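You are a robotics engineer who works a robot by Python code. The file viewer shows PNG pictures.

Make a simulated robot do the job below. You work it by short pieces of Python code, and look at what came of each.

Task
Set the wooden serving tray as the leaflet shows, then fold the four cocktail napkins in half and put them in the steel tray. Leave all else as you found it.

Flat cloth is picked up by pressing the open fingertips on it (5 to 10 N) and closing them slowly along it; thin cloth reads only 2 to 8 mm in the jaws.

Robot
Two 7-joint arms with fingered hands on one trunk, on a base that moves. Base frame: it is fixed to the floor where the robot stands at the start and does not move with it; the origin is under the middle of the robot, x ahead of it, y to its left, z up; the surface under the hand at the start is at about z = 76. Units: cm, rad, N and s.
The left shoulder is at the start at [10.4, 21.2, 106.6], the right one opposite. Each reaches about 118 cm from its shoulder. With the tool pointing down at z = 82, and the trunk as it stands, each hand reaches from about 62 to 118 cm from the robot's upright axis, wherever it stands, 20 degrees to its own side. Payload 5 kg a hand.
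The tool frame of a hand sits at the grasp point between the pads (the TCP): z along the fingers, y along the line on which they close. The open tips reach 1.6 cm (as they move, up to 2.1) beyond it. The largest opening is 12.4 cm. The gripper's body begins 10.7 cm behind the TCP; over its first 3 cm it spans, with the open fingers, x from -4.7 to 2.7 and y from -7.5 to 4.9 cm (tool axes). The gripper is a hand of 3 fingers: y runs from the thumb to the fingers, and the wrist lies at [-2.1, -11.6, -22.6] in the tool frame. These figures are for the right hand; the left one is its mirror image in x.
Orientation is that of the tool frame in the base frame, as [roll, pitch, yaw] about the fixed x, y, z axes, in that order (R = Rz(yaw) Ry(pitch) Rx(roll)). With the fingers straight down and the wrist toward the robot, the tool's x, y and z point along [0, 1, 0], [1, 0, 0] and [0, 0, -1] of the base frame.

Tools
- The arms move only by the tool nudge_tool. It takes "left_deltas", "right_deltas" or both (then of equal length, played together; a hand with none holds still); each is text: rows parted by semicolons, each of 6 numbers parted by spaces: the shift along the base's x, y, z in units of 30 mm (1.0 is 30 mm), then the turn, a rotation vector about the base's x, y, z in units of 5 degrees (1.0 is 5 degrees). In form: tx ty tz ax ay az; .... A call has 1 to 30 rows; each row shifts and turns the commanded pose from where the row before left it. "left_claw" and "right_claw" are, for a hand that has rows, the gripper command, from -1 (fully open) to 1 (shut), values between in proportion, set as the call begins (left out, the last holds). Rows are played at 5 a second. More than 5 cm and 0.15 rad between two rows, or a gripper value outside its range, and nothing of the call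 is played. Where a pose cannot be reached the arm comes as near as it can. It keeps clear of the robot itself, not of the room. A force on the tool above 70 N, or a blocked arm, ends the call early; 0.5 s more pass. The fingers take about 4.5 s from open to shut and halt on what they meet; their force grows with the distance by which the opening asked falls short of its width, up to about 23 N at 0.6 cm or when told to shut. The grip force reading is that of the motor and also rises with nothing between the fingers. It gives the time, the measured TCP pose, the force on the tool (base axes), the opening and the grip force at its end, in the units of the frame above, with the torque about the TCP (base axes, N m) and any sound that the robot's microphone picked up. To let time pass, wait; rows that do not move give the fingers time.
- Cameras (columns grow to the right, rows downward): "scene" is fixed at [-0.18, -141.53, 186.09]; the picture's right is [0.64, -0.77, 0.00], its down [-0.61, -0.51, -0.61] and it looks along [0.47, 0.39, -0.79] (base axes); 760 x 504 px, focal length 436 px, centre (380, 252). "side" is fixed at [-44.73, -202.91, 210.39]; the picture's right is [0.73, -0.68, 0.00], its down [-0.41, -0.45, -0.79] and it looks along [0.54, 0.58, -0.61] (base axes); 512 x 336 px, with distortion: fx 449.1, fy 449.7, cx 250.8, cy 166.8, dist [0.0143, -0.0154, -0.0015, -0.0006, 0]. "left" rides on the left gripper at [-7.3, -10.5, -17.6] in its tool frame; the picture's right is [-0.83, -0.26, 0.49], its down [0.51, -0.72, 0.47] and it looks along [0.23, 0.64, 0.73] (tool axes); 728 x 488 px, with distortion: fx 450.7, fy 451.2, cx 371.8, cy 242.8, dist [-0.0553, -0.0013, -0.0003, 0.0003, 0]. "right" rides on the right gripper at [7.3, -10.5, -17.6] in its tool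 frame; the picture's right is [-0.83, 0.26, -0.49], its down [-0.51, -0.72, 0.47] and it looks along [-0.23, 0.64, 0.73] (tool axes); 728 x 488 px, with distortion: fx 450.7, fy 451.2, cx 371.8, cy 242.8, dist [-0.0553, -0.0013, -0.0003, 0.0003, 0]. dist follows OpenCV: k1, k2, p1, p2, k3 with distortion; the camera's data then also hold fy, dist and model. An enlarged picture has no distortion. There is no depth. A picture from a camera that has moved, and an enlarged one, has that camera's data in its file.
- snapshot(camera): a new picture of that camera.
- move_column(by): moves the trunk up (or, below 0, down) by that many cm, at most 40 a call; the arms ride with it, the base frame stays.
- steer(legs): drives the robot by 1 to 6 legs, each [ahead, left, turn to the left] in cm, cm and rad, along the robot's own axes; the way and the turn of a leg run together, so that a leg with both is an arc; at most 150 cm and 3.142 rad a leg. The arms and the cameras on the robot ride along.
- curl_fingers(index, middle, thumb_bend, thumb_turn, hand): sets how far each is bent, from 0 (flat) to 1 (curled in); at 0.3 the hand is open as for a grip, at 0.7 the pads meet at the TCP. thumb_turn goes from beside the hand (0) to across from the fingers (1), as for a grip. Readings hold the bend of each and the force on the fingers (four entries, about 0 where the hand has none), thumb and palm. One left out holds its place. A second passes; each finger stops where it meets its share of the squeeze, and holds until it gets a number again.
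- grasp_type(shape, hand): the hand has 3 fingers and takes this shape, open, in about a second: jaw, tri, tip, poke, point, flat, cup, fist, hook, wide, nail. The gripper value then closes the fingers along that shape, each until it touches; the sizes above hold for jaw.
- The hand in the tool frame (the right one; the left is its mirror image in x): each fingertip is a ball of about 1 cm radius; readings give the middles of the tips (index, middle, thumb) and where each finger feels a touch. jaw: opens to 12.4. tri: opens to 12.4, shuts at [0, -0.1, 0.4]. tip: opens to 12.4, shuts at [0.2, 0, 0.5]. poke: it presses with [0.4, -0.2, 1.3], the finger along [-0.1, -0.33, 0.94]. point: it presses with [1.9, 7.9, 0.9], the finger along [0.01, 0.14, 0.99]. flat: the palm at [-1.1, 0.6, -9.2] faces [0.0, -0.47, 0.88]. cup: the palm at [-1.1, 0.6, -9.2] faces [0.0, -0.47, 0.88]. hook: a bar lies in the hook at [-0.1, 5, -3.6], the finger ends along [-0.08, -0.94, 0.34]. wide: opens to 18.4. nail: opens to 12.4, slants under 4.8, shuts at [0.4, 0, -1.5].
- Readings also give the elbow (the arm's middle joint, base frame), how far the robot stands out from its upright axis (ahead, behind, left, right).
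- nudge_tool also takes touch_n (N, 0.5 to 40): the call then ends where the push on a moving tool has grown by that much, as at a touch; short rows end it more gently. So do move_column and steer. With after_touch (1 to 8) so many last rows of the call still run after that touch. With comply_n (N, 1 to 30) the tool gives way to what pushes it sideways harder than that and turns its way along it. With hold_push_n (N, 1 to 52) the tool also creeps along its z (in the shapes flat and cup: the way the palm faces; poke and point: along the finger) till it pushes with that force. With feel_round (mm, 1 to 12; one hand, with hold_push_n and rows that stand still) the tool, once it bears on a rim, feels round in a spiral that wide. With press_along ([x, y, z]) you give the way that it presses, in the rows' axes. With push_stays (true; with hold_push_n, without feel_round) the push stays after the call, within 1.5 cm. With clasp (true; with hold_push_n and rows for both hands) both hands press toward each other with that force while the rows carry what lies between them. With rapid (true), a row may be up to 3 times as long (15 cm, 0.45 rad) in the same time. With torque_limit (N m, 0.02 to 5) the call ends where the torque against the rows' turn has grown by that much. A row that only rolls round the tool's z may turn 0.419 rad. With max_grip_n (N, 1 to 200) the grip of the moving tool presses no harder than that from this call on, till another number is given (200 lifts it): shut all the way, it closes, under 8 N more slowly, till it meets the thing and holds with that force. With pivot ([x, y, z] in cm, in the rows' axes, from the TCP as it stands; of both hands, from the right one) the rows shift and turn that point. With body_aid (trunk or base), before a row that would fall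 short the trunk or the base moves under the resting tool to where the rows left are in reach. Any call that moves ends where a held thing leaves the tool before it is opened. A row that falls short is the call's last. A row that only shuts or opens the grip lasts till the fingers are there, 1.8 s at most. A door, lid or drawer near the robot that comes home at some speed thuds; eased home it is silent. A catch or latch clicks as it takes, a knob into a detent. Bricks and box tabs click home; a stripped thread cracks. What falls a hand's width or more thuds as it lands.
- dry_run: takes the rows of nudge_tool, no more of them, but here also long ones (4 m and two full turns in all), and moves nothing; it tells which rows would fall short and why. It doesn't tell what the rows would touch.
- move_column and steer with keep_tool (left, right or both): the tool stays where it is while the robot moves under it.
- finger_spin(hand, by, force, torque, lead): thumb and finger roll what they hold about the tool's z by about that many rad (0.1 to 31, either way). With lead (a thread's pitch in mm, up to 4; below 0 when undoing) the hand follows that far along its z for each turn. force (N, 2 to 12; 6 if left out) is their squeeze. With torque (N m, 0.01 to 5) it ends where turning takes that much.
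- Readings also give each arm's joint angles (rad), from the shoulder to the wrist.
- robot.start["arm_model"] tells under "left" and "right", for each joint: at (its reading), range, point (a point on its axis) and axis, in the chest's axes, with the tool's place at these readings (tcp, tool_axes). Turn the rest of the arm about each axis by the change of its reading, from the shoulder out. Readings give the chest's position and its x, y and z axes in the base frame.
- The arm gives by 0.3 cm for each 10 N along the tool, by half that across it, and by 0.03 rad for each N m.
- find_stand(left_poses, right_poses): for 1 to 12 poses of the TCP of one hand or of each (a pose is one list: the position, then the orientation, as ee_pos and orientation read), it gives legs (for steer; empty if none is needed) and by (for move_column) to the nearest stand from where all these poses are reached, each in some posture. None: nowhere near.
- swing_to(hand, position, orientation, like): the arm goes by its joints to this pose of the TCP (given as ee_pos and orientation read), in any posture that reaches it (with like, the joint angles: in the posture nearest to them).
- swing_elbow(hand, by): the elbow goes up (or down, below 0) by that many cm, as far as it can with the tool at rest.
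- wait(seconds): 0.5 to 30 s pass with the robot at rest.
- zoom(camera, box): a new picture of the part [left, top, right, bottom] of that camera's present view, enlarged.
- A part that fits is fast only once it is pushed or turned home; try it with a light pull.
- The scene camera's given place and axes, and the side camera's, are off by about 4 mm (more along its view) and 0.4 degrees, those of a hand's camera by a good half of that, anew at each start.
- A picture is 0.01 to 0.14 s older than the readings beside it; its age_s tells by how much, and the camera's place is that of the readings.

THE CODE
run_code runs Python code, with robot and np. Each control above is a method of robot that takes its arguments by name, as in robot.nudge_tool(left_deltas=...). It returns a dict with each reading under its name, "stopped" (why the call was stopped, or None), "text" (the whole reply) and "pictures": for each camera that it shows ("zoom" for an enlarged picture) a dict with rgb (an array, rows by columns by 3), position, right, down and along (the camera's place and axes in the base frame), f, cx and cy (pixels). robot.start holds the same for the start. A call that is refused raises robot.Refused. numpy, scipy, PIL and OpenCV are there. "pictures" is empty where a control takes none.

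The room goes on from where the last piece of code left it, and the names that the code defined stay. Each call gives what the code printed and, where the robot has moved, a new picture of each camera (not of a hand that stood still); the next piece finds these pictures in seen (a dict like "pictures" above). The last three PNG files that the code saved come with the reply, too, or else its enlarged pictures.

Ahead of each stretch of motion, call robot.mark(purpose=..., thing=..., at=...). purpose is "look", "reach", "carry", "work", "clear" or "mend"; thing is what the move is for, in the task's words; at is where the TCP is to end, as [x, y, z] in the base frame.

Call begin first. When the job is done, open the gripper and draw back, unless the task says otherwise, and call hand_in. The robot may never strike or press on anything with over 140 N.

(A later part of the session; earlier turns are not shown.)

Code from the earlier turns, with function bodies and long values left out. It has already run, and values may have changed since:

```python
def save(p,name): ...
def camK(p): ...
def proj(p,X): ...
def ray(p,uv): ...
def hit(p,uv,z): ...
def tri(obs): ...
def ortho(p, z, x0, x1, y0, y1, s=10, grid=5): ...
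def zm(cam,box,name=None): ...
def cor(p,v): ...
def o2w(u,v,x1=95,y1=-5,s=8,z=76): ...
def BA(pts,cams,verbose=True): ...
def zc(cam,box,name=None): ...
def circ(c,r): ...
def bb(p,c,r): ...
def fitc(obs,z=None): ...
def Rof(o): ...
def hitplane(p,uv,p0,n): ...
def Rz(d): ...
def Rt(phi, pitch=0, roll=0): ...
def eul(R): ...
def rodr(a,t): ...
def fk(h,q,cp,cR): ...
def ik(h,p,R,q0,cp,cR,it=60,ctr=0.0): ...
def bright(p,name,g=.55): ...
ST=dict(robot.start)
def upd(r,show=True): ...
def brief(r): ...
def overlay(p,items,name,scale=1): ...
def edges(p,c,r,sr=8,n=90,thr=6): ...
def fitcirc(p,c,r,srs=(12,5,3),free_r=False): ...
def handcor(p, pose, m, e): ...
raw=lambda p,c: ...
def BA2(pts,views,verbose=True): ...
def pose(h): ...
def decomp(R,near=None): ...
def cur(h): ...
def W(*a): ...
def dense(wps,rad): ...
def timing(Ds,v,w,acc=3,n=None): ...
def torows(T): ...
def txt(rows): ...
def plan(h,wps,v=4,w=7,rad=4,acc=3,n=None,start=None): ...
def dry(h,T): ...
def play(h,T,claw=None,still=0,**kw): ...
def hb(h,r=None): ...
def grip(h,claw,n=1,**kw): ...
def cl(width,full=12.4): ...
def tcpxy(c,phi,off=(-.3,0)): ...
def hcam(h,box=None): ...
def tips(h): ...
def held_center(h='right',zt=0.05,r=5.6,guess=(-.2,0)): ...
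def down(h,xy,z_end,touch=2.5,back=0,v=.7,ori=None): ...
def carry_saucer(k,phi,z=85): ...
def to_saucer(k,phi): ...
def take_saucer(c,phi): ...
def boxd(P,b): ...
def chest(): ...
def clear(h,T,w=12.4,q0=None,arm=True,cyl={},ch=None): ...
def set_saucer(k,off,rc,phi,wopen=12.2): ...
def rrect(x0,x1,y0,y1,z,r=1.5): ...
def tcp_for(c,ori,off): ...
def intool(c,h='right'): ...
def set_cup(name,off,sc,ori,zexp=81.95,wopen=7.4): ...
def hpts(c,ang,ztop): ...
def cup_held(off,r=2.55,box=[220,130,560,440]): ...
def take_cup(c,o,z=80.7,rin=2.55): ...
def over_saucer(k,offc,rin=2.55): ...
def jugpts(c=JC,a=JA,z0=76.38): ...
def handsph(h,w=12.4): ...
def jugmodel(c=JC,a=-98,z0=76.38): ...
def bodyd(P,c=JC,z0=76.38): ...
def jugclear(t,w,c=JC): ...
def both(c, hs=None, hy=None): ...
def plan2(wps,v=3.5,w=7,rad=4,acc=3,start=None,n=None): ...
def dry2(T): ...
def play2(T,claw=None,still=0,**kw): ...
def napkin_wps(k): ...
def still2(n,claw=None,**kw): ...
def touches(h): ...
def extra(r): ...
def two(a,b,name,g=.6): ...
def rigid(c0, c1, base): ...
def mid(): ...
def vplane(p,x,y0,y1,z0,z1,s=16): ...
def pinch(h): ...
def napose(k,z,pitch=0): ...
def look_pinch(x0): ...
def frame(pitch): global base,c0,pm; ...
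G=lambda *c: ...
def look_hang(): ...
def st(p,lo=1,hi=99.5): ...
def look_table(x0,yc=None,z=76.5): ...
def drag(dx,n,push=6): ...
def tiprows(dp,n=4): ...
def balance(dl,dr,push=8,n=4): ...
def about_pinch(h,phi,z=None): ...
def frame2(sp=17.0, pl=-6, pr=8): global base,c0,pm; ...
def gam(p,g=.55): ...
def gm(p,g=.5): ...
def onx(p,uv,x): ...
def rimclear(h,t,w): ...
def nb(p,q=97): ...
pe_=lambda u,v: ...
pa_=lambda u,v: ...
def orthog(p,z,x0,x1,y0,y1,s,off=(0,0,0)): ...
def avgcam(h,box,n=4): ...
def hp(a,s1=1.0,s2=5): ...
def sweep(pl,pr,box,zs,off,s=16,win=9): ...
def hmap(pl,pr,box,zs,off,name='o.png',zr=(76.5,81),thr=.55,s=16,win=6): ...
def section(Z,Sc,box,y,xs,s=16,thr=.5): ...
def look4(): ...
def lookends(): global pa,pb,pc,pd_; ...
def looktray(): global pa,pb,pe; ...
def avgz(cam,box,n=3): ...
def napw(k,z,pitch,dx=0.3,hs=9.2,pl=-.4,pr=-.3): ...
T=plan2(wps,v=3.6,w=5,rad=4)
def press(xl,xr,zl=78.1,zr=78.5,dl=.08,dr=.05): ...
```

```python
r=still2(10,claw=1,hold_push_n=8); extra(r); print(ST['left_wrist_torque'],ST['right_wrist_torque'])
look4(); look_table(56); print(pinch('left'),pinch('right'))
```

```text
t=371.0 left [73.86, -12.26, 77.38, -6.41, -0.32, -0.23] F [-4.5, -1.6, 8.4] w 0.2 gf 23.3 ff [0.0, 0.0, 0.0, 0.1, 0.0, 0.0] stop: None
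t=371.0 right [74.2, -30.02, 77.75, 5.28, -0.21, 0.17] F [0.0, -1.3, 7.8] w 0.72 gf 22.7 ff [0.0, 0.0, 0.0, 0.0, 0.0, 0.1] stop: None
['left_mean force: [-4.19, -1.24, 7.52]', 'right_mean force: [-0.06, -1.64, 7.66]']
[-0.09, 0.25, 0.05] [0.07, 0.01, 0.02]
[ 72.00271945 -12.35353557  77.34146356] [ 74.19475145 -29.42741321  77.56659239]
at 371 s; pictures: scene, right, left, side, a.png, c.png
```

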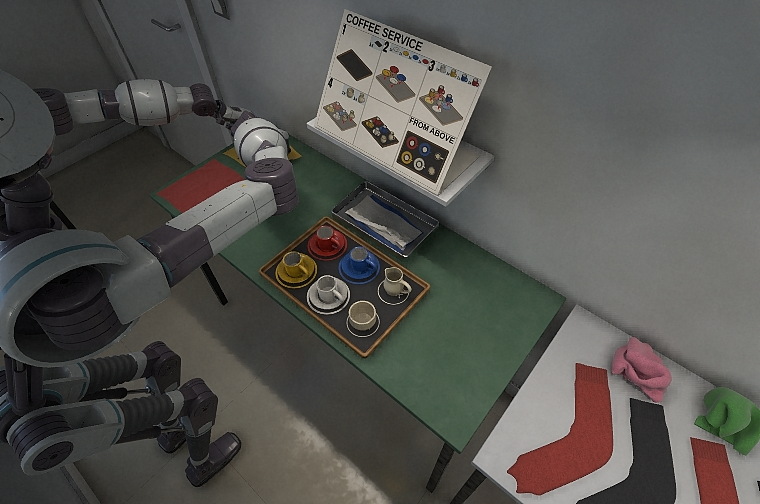

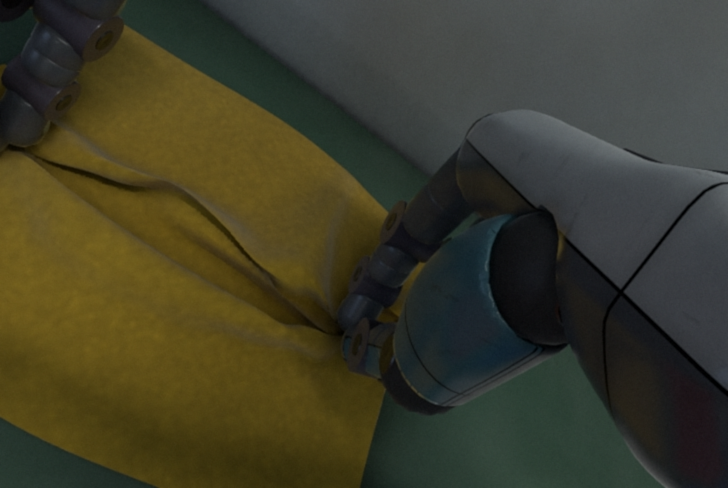

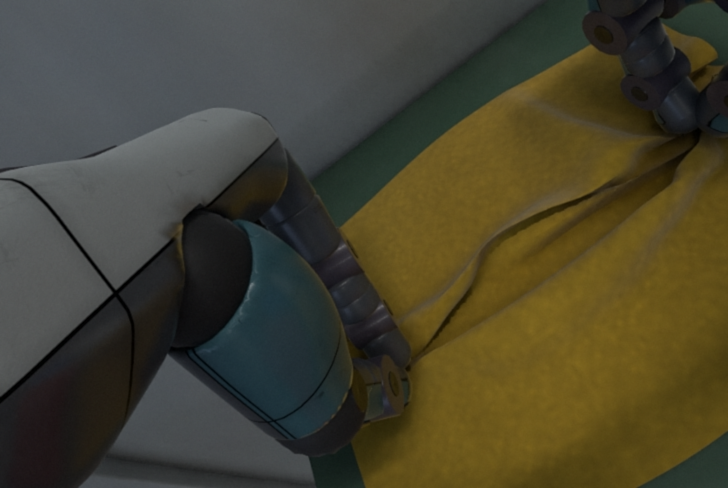

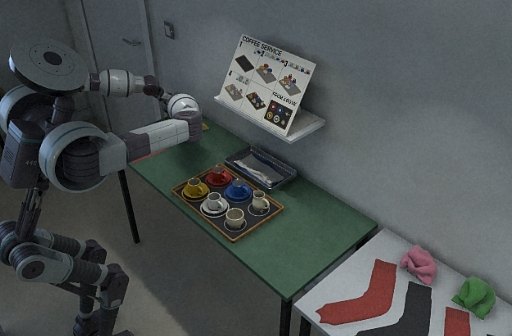

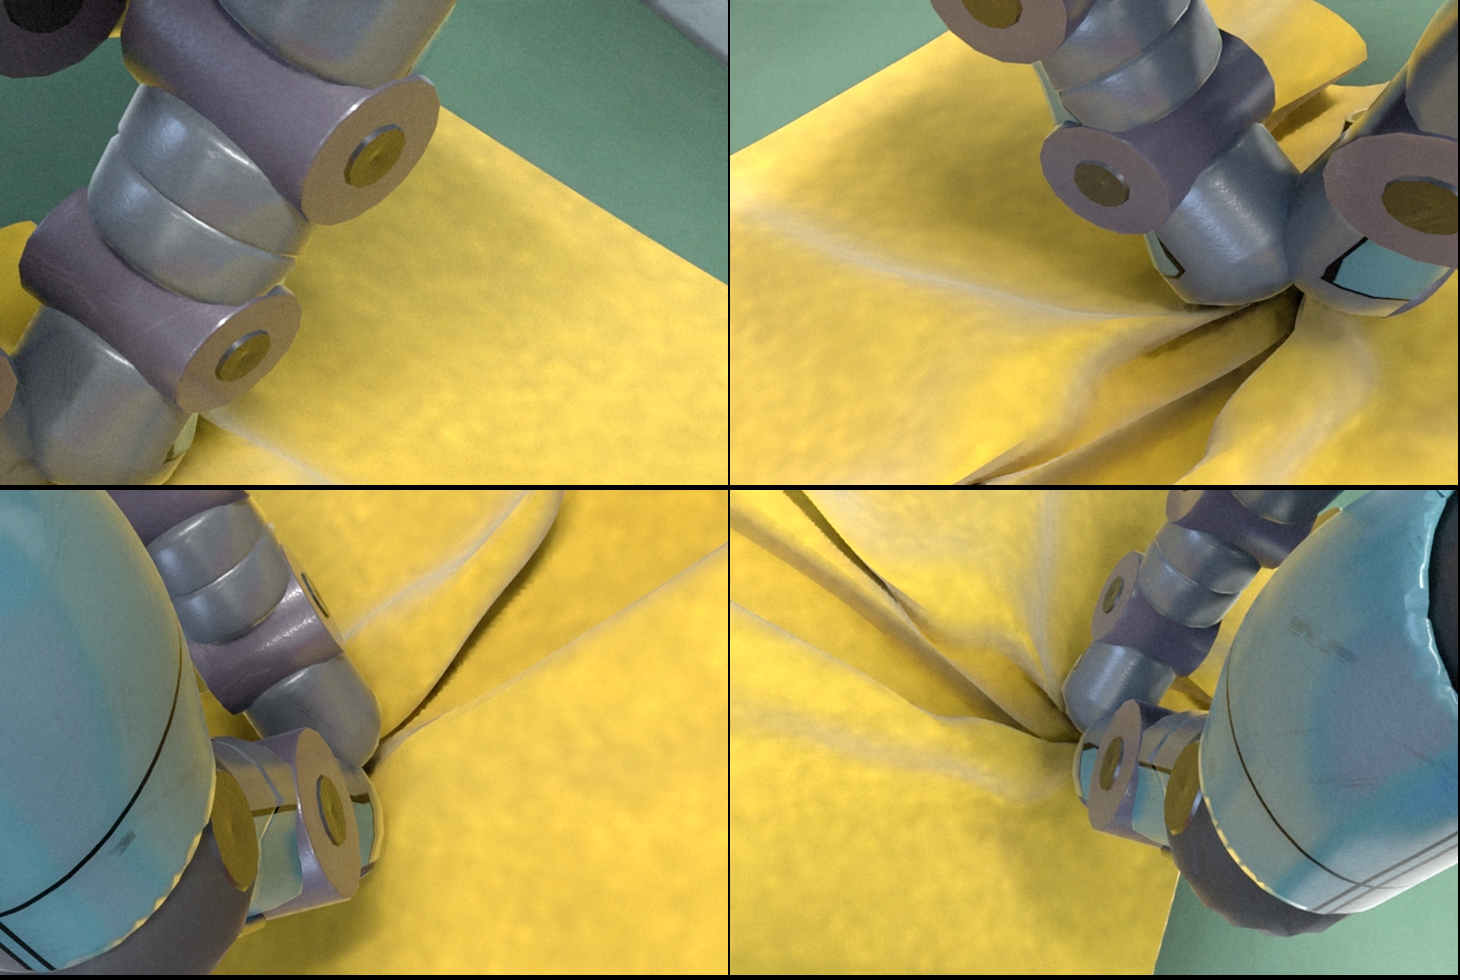

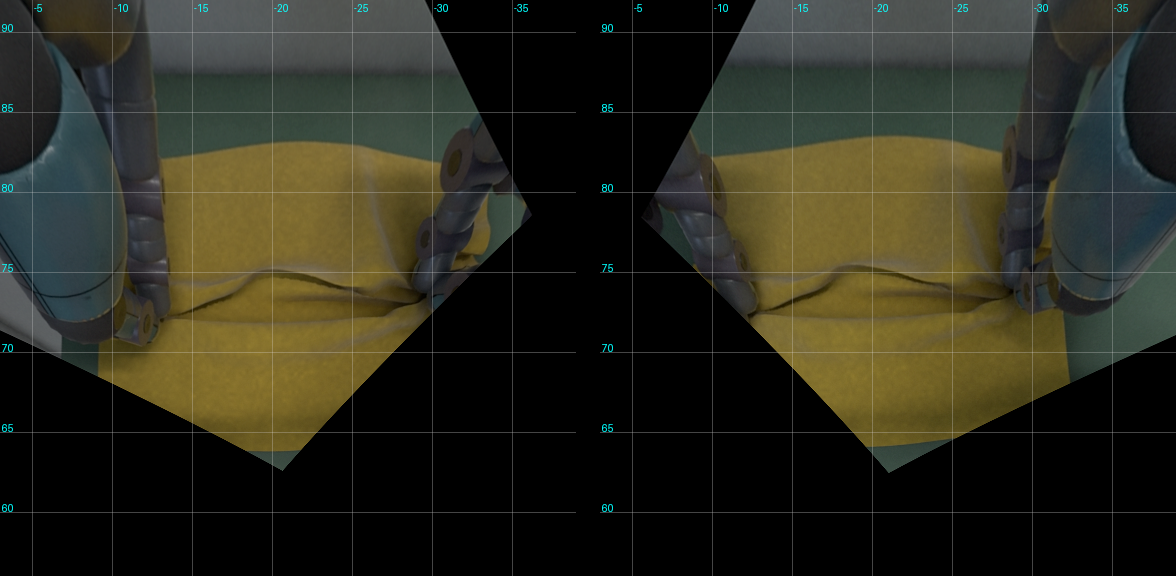

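```python
robot.mark(purpose='work',thing='yellow napkin',at=[73.3,-21,82])
L0=cur('left'); R0=cur('right')
wps=[{'left':L0+[.3,0,2,0,1,0],'right':R0+[-.2,0,2,0,1,0]},{'left':L0+[1.0,0.1,4.6,0,4,0],'right':R0+[-.8,-.1,4.4,0,4,0]}]
T=plan2(wps,v=1.0,w=3,rad=1)
r=play2(T)
look4(); look_table(56); print(pinch('left'),pinch('right'))
```

```text
t=372.4 left [74.61, -12.1, 80.48, -6.41, 2.67, 0.0] F [-0.3, 0.5, 0.1] w 0.08 gf 23.4 ff [0.0, 0.1, 0.1, 0.1, 0.0, 0.1] stop: None
t=372.4 right [73.66, -30.03, 80.59, 5.28, 2.5, -0.0] F [0.6, 0.2, -0.9] w 0.0 gf 0.1 ff [0.0, 0.1, 0.0, 0.1, 0.0, 0.0] stop: stopped in row 5 (left hand): the held thing left the tool; the commanded pose is now the measured one
[ 73.01023467 -12.20719361  80.39642109] [ 73.74370266 -29.85655649  80.14890906]
at 372 s; pictures: scene, right, left, side, a.png, c.png
```

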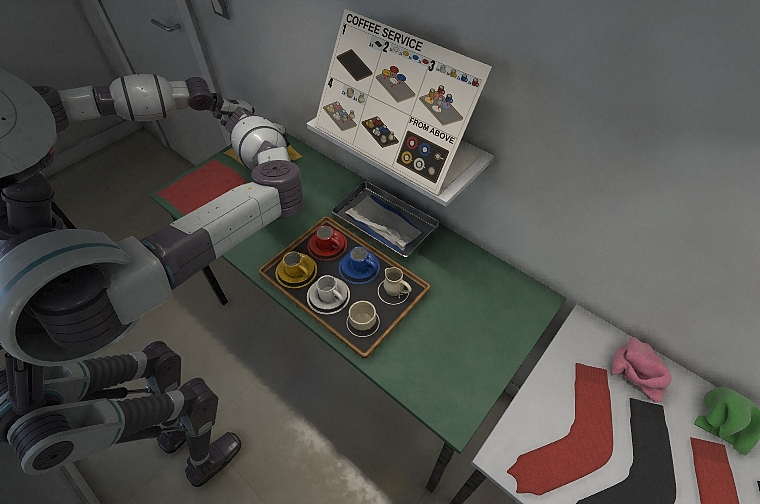

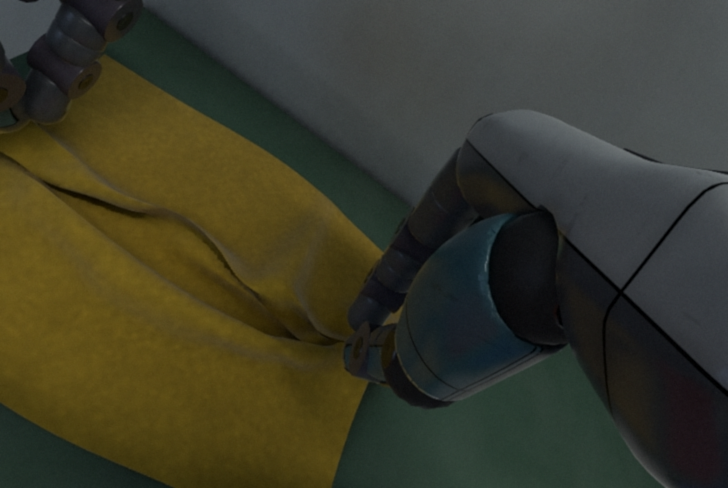

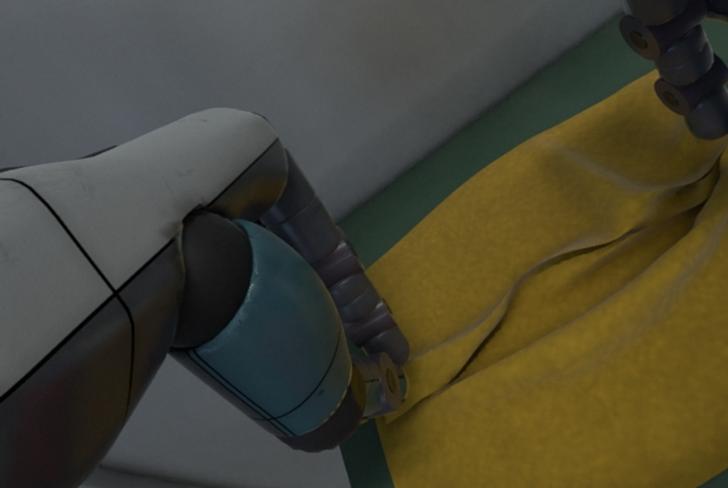

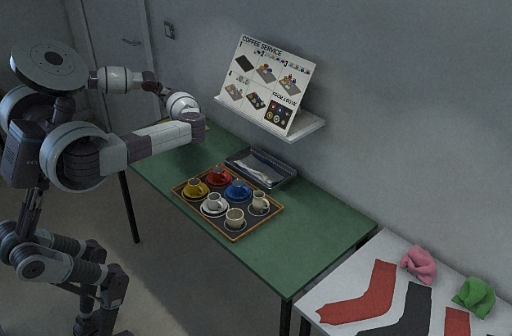

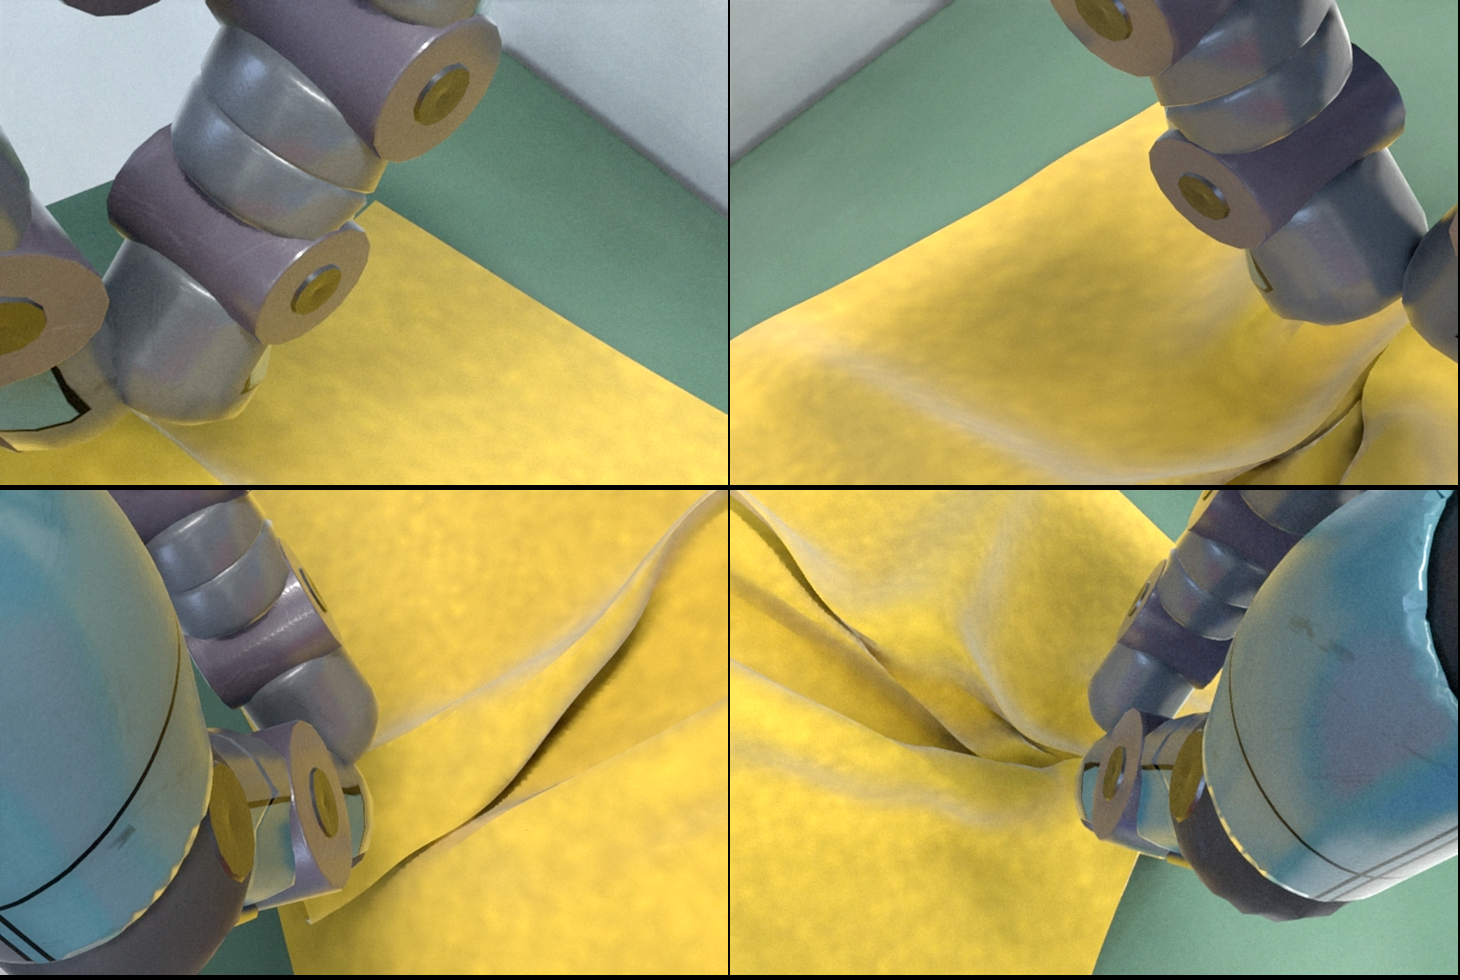

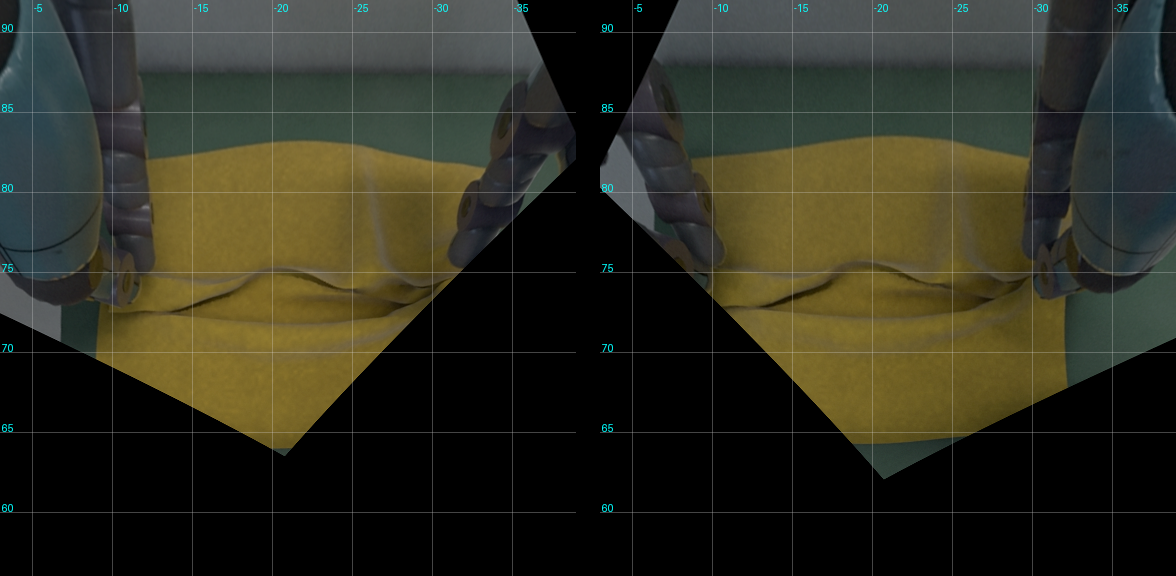

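```python
robot.mark(purpose='mend',thing='yellow napkin',at=[73.2,-21,77.7])
wps=[{'left':W(73.0,-12.1,80.3,-6.4,0),'right':W(73.6,-29.8,80.5,5.3,0.2)},{'left':W(72.9,-12.1,78.9,-6.4,-.1),'right':W(73.6,-29.8,79.2,5.3,0.2)}]
T=plan2(wps,v=.6,w=1,rad=1,n=10)
r=play2(T,claw=cl(5.8))
print(tips('left'),tips('right'))
r=still2(8,hold_push_n=7); extra(r); print(ST['left_wrist_torque'],ST['right_wrist_torque'])
look_table(56)
```

```text
t=374.7 left [72.86, -12.13, 78.85, -6.41, -0.21, -0.17] F [0.1, 0.5, 0.1] w 5.84 gf 0.1 ff [0.0, 0.0, 0.1, 0.0, 0.1, 0.0] stop: None
t=374.7 right [73.62, -29.76, 79.18, 5.4, 0.44, 0.17] F [0.1, 0.0, -0.7] w 5.64 gf 0.1 ff [0.0, 0.1, 0.0, 0.1, 0.0, 0.1] stop: None
[[ 76.71487289 -12.554284    78.32603618]
 [ 72.69588855 -10.81648354  84.51731347]
 [ 68.81592682 -11.74765773  78.44480068]] [[ 77.46870581 -29.3146477   78.72963915]
 [ 73.33527809 -31.13998597  84.87301082]
 [ 69.61113237 -30.24802309  78.76900878]]
t=376.8 left [72.9, -12.13, 77.55, -6.46, -0.09, -0.17] F [-0.5, 0.2, 7.0] w 5.84 gf 0.0 ff [2.4, 0.0, 0.0, 0.0, 0.2, 0.0] stop: None
t=376.8 right [73.61, -29.74, 77.82, 5.4, 0.09, -0.0] F [0.3, 0.7, 7.3] w 5.88 gf 0.1 ff [4.5, 0.0, 0.0, 0.1, 1.6, 0.0] stop: None
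['left_mean force: [0.07, 0.41, 2.88]', 'left_touch: [[-0.35, 4.27, 1.56], -, -]', 'right_mean force: [0.61, 0.44, 2.8]', 'right_touch: [[0.39, 4.17, 1.63], -, [0.51, -4.49, 1.54]]']
[-0.11, 0.13, -0.09] [0.0, -0.01, 0.02]
at 377 s; pictures: scene, right, left, side, c.png
```

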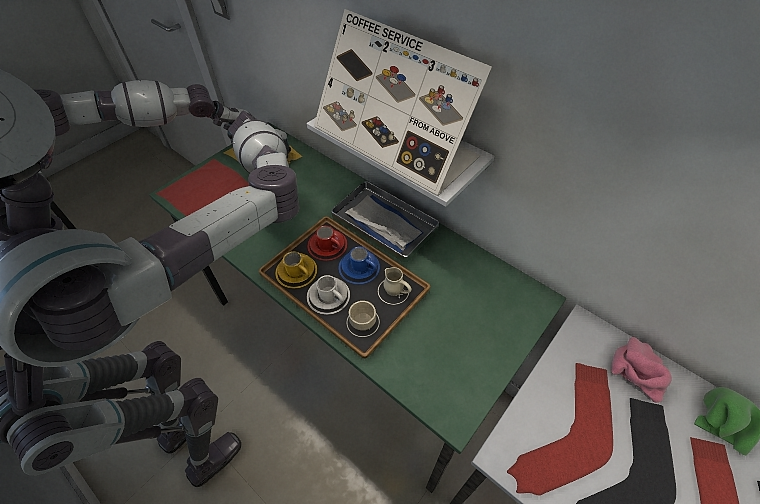

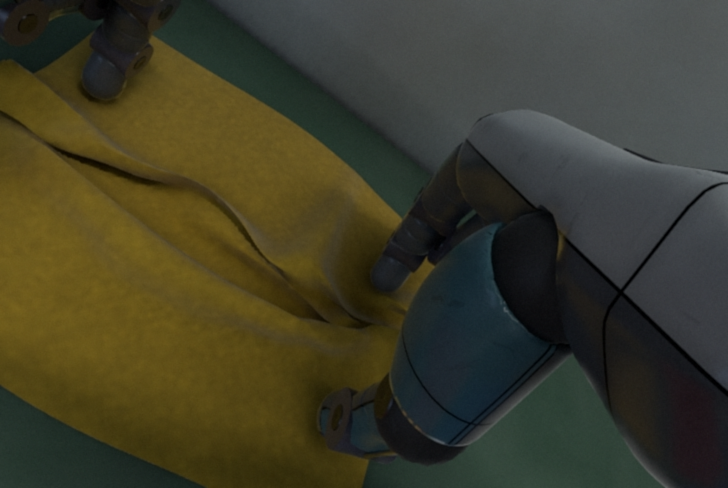

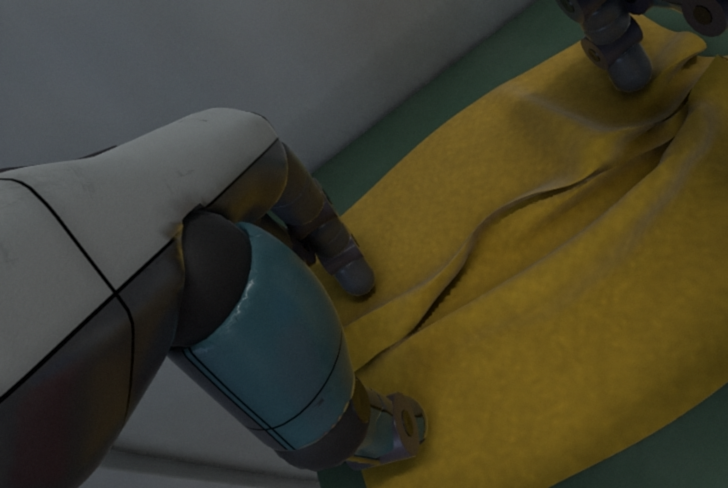

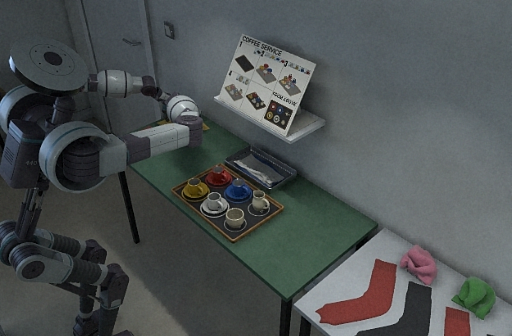

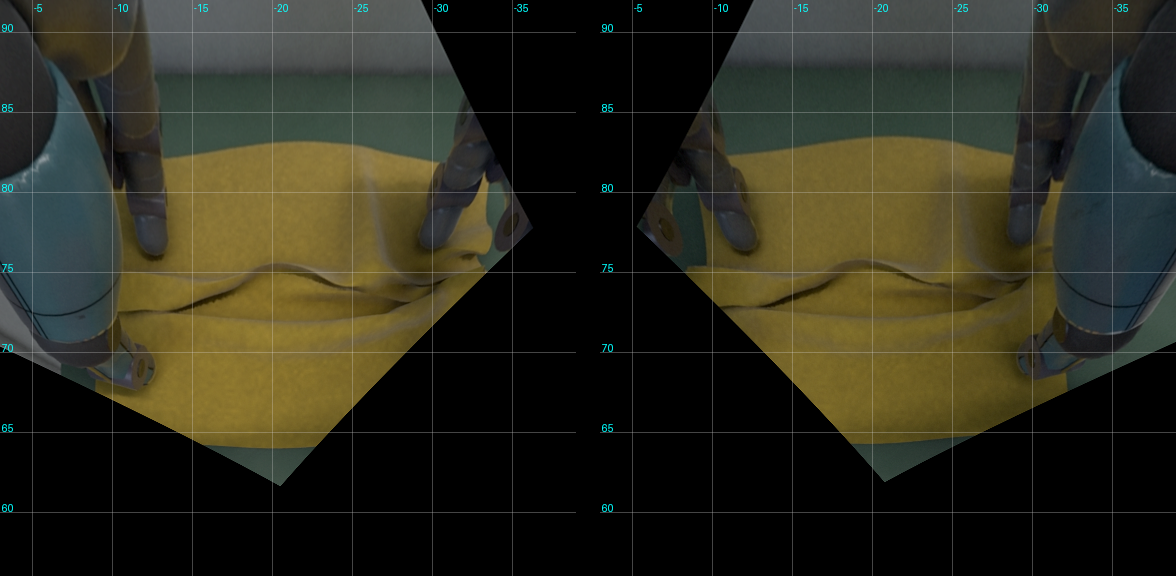

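```python
r=still2(13,claw=cl(12.2),hold_push_n=7); extra(r); print(ST['left_wrist_torque'],ST['right_wrist_torque'])
look_table(56)
```

```text
t=381.7 left [72.95, -12.03, 77.29, -6.29, 0.44, -0.11] F [1.1, 0.8, 6.5] w 10.28 gf 0.0 ff [1.8, 0.0, 0.0, 0.0, 0.0, 0.0] stop: None
t=381.7 right [73.52, -29.82, 77.51, 5.28, -0.21, -0.0] F [-1.0, -0.5, 7.1] w 11.12 gf 0.1 ff [0.2, 0.1, 0.0, 0.0, 0.3, 0.0] stop: None
['left_mean force: [-0.44, 0.26, 7.21]', 'left_touch: [[-0.38, 6.53, 1.49], -, -]', 'right_mean force: [-1.72, -0.78, 7.18]', 'right_touch: [[-0.01, 6.97, 1.2], -, [0.05, -7.08, 1.31]]']
[-0.07, -0.12, 0.0] [-0.02, 0.25, -0.03]
at 382 s; pictures: scene, right, left, side, c.png
```

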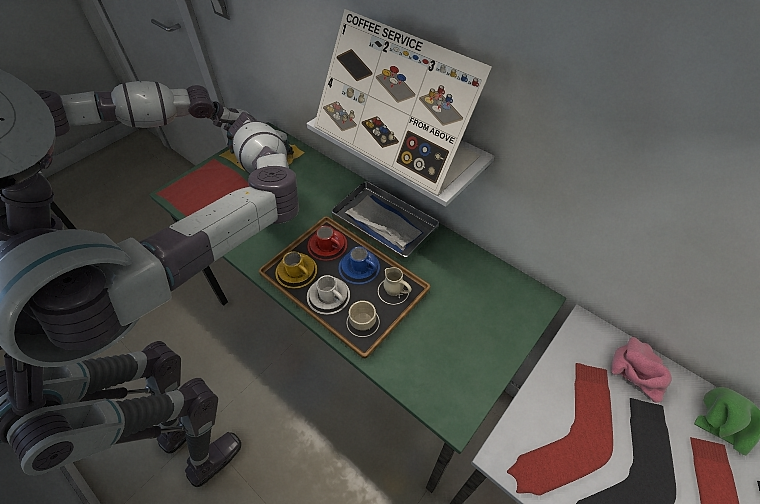

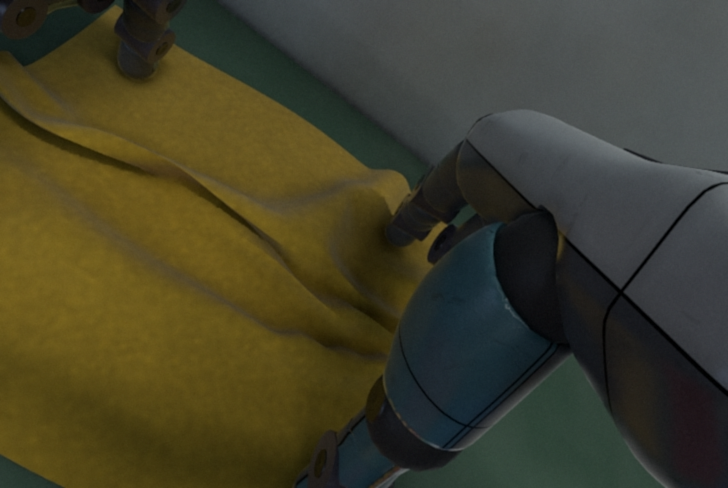

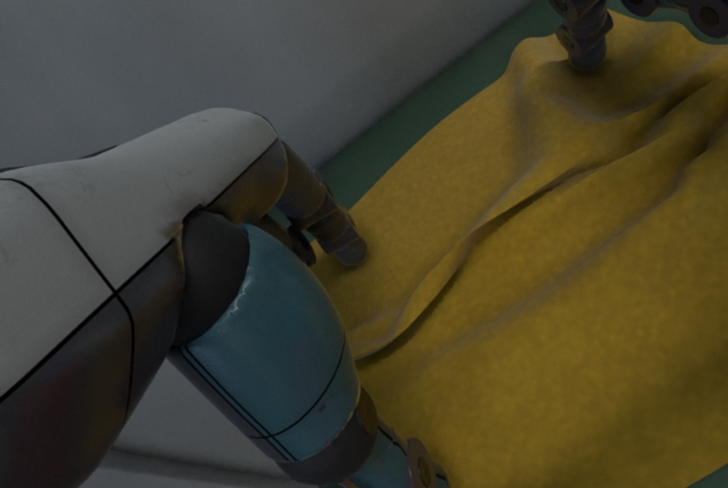

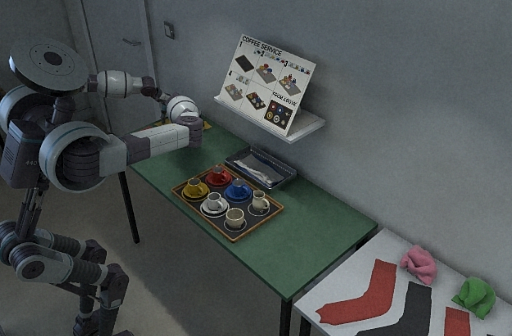

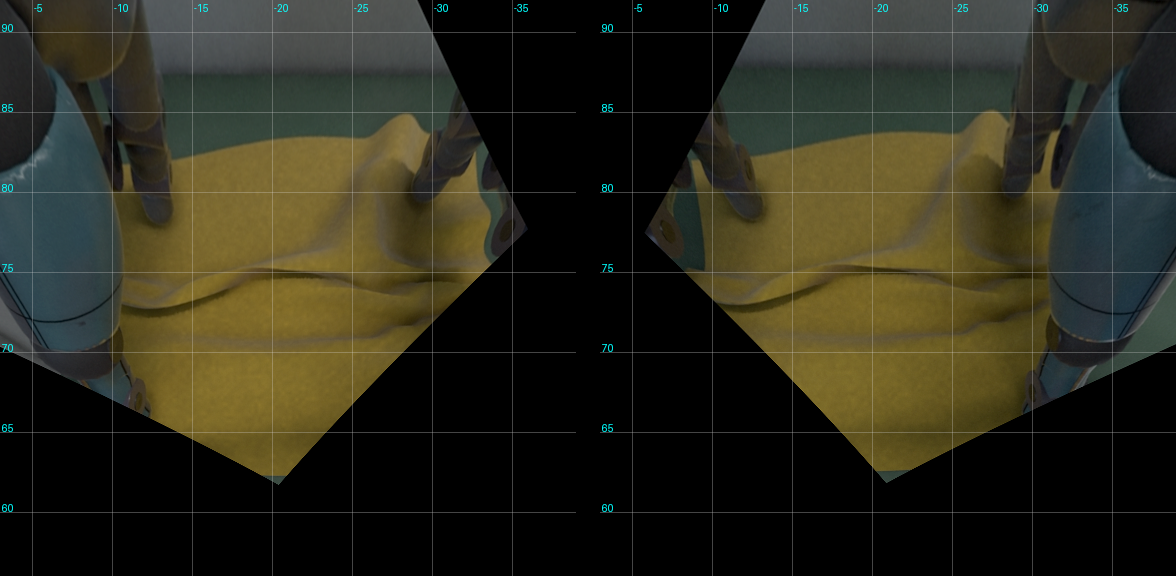

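```python
def thumbdrag(dl,dr,dp=5,n=7,push=6):
    a={}
    for h,d in(('left',dl),('right',dr)):
        c=cur(h); th=tips(h)[2]; rows=np.zeros((n+2,6)); arm=np.hypot(*(c[:2]-th[:2]))
        rows[:2,4]=-dp/5/2; rows[:2,2]=arm*np.radians(dp)/3/2
        k=np.arange(n); prof=np.minimum(1,np.minimum(k+1,n-k)/2); rows[2:,0]=prof/prof.sum()*d/3
        a[h+'_deltas']=txt(rows)
    r=upd(robot.nudge_tool(**a,hold_push_n=push),False); hb('left'); hb('right',r); extra(r)
thumbdrag(-3.6,-4.4,dp=6)
look_table(52); print(tips('left'),tips('right'))
ps=zc('scene',[200,110,340,203],'s.png')
```

```text
t=386.2 left [69.43, -12.13, 78.07, -6.69, 5.48, 0.58] F [5.1, 1.5, 9.3] w 10.96 gf 0.1 ff [0.1, 0.1, 0.0, 0.1, 0.7, 0.1] stop: None
t=386.2 right [69.35, -29.9, 78.35, 5.38, 5.42, -0.46] F [7.0, -0.7, 9.2] w 10.76 gf 0.1 ff [0.1, 0.0, 0.0, 0.1, 3.6, 0.0] stop: None
['left_touch: [-, -, [-0.78, -6.63, 1.5]]', 'right_touch: [-, -, [0.57, -6.64, 1.49]]']
[[ 76.33466262 -12.92531973  78.2945007 ]
 [ 68.70638651 -10.82383682  83.69503522]
 [ 63.67311833 -11.73254159  77.10266334]] [[ 76.27765314 -29.27952865  78.72886313]
 [ 68.56679378 -31.2636521   84.00003017]
 [ 63.6361895  -30.3525947   77.24305482]]
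at 387 s; pictures: scene, right, left, side, c.png, s.png
```

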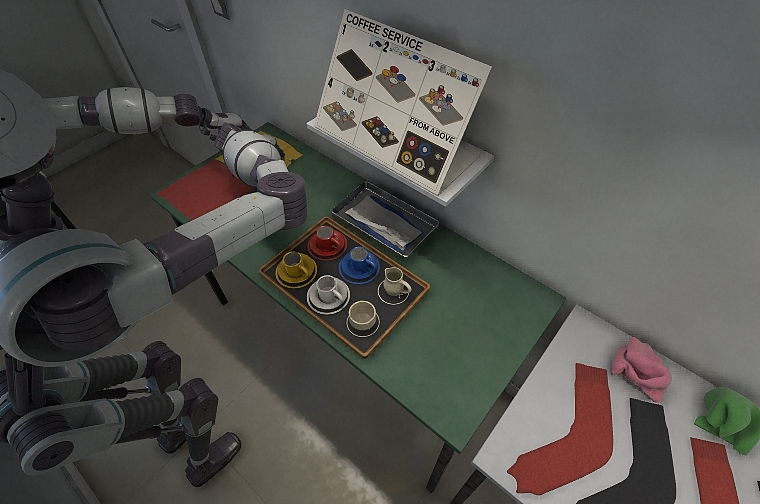

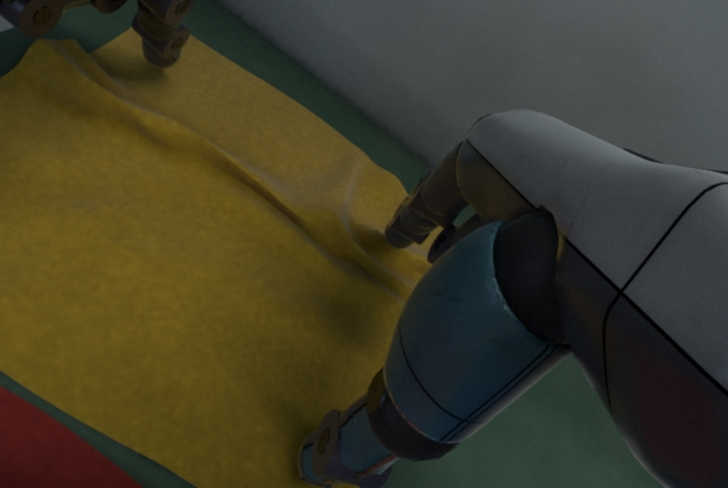

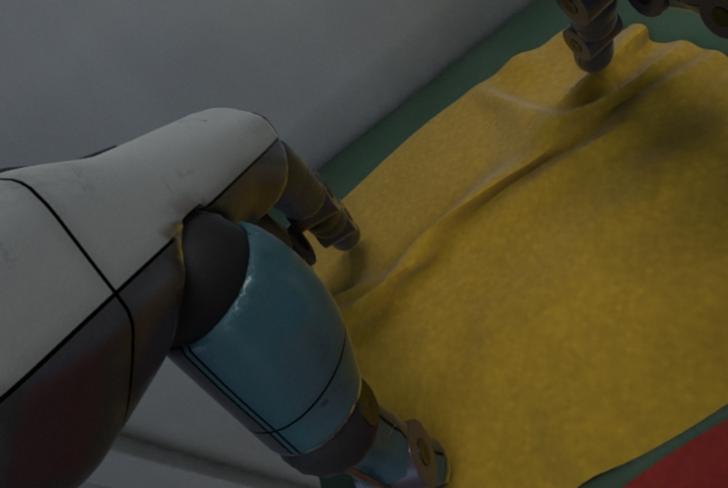

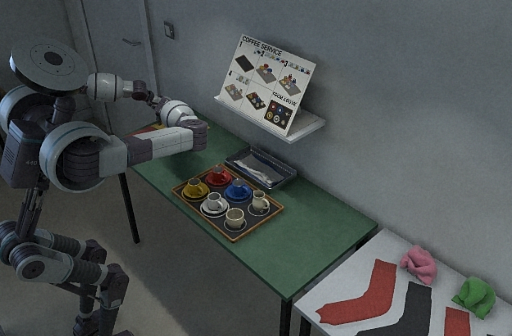

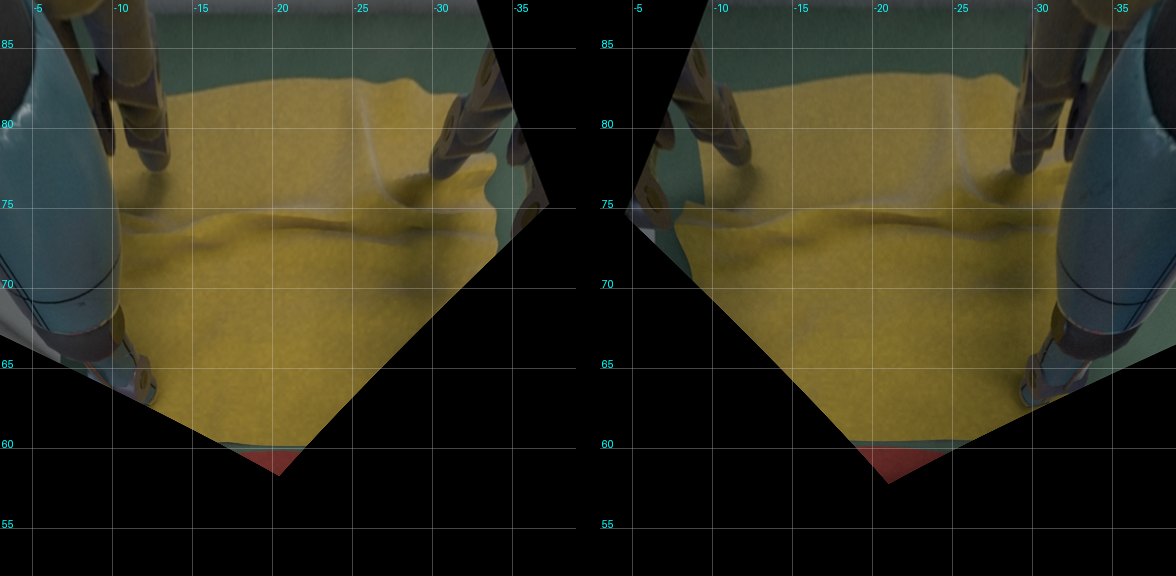

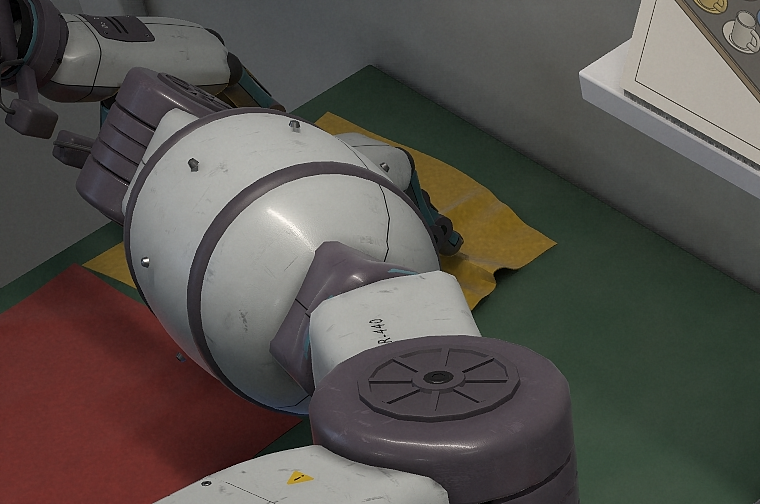

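```python
thumbdrag(-4.2,-4.2,dp=0,n=7)
look_table(50); print(tips('left'),tips('right'))
ps=zc('scene',[200,110,340,203],'s.png')
```

```text
t=390.9 left [65.25, -12.16, 78.03, -6.47, 5.59, 0.63] F [5.4, 0.3, 8.7] w 10.84 gf 0.1 ff [0.0, 0.0, 0.1, 0.0, 1.0, 0.0] stop: None
t=390.9 right [65.17, -29.89, 78.3, 5.22, 5.42, -0.52] F [6.4, 0.8, 7.9] w 10.28 gf 0.1 ff [0.0, 0.0, 0.1, 0.0, 2.6, 0.0] stop: None
['left_touch: [-, -, [-0.91, -6.71, 1.43]]', 'right_touch: [-, -, [0.66, -6.46, 1.52]]']
[[ 72.15728672 -12.92801822  78.26840767]
 [ 64.50938877 -10.86106097  83.65449575]
 [ 59.45347756 -11.83102367  77.09715375]] [[ 72.09944925 -29.28993704  78.67888991]
 [ 64.38219733 -31.24566865  83.95131219]
 [ 59.57497635 -30.16352446  77.36506968]]
at 391 s; pictures: scene, right, left, side, c.png, s.png
```

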